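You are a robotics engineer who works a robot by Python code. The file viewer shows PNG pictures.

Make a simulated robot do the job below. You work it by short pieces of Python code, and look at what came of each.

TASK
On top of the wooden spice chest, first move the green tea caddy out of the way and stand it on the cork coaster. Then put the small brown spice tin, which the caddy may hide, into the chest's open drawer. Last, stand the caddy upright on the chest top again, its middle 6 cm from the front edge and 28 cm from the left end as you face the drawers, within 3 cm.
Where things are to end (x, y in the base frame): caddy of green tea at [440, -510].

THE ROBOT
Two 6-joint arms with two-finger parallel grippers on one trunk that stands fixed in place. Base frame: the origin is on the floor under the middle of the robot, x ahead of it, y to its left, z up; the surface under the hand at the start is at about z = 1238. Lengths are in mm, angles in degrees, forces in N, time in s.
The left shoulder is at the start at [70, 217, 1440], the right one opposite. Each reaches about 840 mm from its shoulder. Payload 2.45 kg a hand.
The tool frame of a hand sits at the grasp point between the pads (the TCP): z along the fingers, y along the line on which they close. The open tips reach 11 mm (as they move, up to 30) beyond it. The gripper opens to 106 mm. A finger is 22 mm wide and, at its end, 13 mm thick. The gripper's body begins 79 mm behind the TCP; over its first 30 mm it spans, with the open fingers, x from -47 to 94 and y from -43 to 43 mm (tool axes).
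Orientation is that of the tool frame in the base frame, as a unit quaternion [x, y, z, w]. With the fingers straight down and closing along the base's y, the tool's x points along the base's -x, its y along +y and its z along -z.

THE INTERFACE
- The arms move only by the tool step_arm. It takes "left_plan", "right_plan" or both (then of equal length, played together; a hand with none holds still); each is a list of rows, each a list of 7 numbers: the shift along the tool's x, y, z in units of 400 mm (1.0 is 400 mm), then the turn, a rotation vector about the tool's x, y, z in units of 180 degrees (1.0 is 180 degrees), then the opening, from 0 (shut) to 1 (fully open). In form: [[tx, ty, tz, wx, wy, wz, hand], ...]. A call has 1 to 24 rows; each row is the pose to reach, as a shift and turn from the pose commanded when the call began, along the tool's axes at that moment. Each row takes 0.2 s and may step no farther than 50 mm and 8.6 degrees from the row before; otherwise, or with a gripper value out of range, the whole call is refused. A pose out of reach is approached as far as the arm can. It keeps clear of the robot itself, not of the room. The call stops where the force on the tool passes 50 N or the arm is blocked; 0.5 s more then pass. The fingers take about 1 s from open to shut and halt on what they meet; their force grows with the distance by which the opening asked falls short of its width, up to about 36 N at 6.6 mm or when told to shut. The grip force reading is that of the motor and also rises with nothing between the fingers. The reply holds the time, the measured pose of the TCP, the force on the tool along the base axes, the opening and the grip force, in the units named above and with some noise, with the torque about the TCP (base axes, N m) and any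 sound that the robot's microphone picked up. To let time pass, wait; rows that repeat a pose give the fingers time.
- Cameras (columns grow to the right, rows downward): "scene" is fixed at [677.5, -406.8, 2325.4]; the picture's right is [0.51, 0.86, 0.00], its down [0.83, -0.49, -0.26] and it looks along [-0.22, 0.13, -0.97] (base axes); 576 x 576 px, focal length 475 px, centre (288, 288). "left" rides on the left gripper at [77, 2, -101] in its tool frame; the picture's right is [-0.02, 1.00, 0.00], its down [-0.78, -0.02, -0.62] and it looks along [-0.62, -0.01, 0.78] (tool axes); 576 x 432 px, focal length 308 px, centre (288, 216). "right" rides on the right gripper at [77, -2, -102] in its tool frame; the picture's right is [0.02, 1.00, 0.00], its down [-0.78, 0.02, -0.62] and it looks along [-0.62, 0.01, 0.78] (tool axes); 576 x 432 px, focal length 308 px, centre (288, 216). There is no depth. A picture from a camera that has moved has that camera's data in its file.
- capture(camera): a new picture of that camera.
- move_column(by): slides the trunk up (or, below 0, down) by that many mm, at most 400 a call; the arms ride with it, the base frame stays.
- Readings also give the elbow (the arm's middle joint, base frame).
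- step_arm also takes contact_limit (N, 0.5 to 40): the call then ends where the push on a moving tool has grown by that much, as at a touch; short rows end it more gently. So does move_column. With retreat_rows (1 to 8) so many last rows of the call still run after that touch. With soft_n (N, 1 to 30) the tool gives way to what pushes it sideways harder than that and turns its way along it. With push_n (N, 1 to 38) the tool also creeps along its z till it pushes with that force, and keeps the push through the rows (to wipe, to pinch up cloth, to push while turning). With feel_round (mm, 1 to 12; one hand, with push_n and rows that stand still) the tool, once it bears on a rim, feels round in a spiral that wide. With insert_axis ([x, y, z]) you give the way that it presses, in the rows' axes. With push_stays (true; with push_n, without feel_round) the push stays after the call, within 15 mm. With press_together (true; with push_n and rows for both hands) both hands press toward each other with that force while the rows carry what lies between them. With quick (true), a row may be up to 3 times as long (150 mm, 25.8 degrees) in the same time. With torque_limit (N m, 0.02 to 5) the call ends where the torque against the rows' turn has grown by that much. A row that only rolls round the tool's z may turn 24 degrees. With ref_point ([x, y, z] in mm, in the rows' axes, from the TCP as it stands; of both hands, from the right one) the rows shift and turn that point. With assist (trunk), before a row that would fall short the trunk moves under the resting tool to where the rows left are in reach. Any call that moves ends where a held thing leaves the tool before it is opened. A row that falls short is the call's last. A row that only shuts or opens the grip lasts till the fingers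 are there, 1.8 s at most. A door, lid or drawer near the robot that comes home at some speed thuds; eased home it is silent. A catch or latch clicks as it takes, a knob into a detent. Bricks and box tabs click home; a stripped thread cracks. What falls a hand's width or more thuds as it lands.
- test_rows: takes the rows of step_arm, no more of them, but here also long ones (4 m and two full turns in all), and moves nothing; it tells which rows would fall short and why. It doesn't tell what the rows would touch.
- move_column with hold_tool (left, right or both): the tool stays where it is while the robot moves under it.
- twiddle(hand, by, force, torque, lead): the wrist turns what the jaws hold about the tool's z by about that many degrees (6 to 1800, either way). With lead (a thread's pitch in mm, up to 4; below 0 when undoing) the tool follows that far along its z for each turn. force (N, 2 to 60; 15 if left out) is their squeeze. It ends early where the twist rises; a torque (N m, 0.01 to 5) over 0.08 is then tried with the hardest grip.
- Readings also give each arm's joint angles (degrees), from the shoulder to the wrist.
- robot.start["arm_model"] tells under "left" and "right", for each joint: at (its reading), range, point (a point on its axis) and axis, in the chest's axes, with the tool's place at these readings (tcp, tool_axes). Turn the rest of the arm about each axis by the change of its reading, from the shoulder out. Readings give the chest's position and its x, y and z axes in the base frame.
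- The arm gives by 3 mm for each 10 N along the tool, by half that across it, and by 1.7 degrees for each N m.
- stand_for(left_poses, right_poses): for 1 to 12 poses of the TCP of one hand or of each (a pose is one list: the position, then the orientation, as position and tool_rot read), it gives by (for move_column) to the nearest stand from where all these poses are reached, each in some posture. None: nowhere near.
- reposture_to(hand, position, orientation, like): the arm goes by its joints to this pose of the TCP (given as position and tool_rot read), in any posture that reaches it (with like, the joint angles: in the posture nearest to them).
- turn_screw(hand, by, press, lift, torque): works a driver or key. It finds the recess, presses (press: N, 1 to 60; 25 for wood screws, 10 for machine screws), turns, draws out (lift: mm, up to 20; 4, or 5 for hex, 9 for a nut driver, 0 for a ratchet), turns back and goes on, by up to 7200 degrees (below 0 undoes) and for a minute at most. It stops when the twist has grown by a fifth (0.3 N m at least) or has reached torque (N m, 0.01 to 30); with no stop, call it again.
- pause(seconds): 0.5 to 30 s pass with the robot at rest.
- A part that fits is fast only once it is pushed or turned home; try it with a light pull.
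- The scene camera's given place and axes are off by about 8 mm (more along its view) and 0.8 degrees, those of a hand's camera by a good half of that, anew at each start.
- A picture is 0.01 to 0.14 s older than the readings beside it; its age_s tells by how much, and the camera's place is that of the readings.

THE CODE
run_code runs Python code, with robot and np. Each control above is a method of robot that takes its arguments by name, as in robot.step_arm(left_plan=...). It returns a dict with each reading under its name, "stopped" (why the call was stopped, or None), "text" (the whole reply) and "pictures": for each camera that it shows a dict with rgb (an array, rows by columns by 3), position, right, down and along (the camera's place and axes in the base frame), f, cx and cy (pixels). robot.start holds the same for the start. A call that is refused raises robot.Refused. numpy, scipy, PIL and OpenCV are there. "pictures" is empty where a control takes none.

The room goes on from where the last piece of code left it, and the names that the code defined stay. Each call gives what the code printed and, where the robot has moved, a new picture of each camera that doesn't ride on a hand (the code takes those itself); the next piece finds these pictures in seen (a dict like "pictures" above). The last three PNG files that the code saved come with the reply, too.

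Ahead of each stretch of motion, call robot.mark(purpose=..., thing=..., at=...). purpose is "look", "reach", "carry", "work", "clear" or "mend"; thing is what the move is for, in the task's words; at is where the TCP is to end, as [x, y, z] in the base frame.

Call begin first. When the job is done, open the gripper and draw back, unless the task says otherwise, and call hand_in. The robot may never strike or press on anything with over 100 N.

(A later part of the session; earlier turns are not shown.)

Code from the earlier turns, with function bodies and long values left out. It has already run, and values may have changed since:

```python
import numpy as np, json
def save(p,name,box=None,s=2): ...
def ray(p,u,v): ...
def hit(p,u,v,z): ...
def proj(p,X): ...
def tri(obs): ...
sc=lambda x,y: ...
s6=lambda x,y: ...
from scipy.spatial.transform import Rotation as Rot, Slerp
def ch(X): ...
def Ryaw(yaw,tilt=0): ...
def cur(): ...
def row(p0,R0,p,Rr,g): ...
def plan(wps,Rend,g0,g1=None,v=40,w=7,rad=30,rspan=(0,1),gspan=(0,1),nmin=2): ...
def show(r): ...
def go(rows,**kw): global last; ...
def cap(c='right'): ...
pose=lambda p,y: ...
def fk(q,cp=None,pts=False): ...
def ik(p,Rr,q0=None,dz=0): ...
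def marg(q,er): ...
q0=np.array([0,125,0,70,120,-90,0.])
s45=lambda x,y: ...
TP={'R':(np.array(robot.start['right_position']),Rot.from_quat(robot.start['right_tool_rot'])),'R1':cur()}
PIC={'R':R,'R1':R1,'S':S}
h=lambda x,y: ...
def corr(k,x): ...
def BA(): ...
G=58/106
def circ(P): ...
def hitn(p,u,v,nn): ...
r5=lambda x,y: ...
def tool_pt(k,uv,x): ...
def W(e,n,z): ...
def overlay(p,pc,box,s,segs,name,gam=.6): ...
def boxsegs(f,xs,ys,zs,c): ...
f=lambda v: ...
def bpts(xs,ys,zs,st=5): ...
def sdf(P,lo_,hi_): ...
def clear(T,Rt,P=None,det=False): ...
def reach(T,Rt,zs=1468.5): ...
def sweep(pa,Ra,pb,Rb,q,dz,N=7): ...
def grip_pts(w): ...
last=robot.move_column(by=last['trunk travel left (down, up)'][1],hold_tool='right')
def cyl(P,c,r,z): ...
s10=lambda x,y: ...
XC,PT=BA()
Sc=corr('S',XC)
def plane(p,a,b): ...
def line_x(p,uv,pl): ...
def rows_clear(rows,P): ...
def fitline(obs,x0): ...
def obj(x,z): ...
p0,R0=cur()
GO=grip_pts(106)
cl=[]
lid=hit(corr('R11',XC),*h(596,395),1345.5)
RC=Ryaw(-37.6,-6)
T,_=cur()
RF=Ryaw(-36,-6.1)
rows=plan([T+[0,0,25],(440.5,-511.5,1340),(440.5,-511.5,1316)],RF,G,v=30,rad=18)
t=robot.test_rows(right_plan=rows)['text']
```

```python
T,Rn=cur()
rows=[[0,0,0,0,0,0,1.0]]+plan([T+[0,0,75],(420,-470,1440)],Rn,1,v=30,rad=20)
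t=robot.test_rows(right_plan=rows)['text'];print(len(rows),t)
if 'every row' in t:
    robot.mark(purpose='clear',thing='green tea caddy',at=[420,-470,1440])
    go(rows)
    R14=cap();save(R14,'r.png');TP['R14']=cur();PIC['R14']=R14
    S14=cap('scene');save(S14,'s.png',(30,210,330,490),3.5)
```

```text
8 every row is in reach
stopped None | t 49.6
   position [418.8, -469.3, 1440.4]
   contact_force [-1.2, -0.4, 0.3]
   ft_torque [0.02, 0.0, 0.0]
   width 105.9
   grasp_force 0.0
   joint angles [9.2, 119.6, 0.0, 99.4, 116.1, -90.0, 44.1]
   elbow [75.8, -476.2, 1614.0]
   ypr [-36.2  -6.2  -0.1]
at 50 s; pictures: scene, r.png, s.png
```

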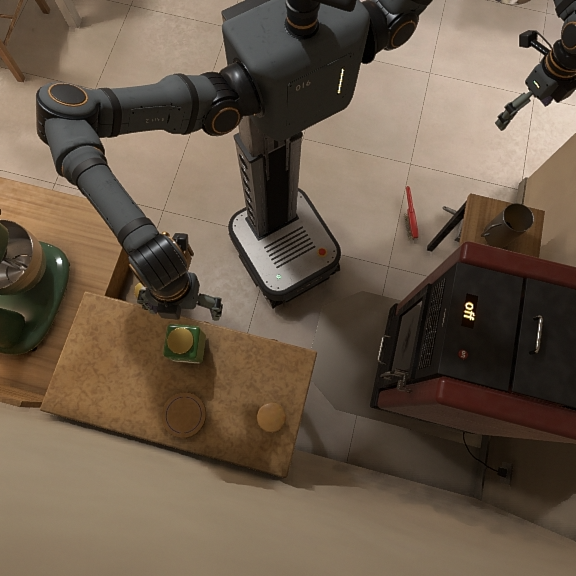

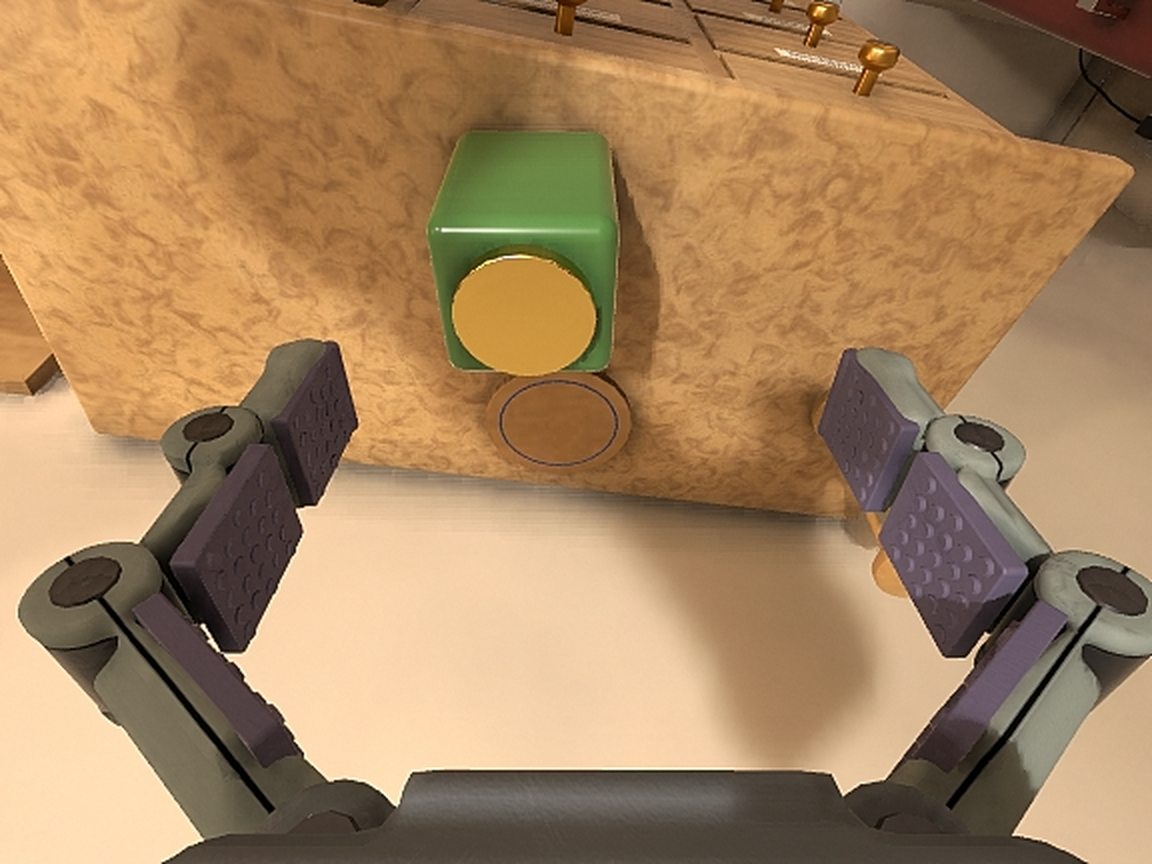

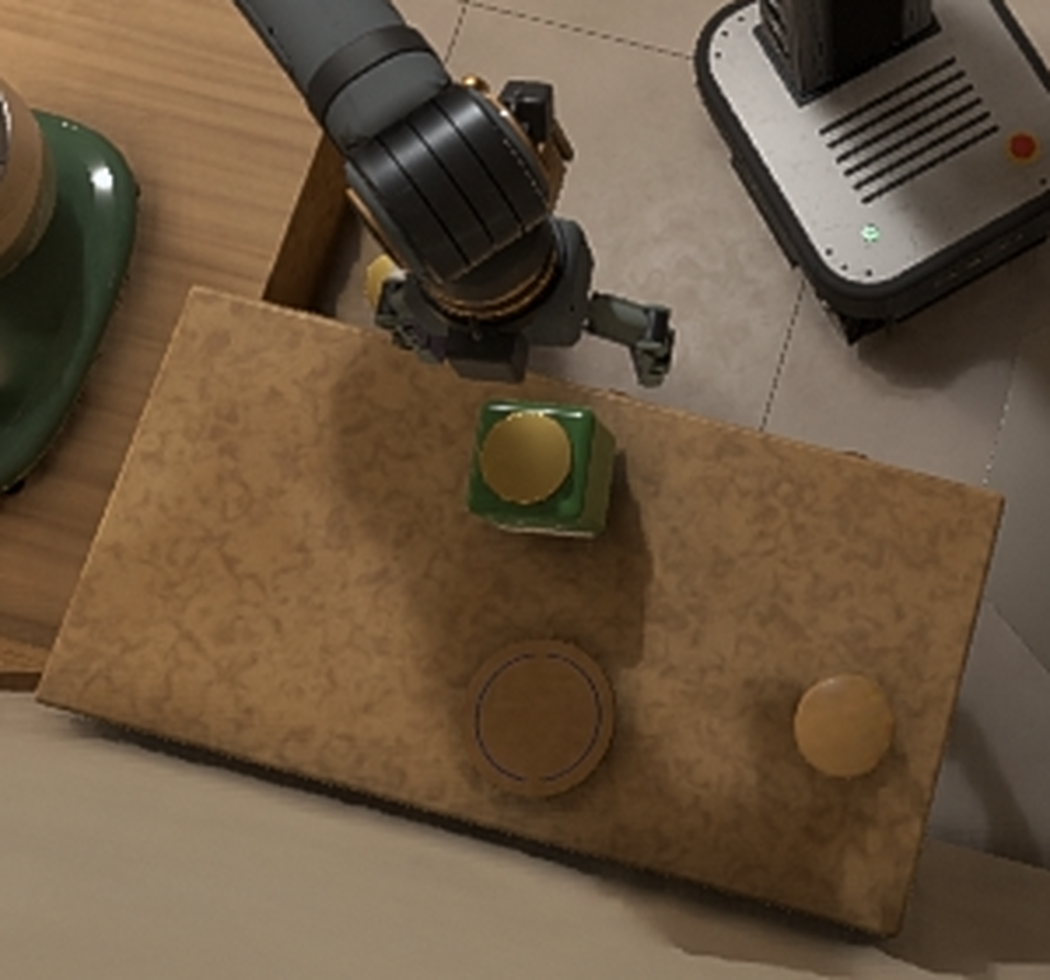

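```python
f35=lambda x,y:(30+x/3.5,210+y/3.5);c=corr('R14',XC)
for nm,l,k in [('scene',hit(Sc,*f35(525,457),1339),hit(Sc,*f35(1004,496),1238)),('hand',hit(c,*h(524,317),1339),hit(c,*h(1138,165),1238))]:
    print(nm,l,'from left end, from front edge',(ch(l)-ch(k))[:2])
```

```text
scene [ 440.8 -517.  1339. ] from left end, from front edge [280.8  61.9]
hand [ 438.8 -512.9 1339. ] from left end, from front edge [273.2  64.9]
at 50 s; pictures: none, as the robot has not moved
```

Request:
hand_in()

```text
Handed in.
```

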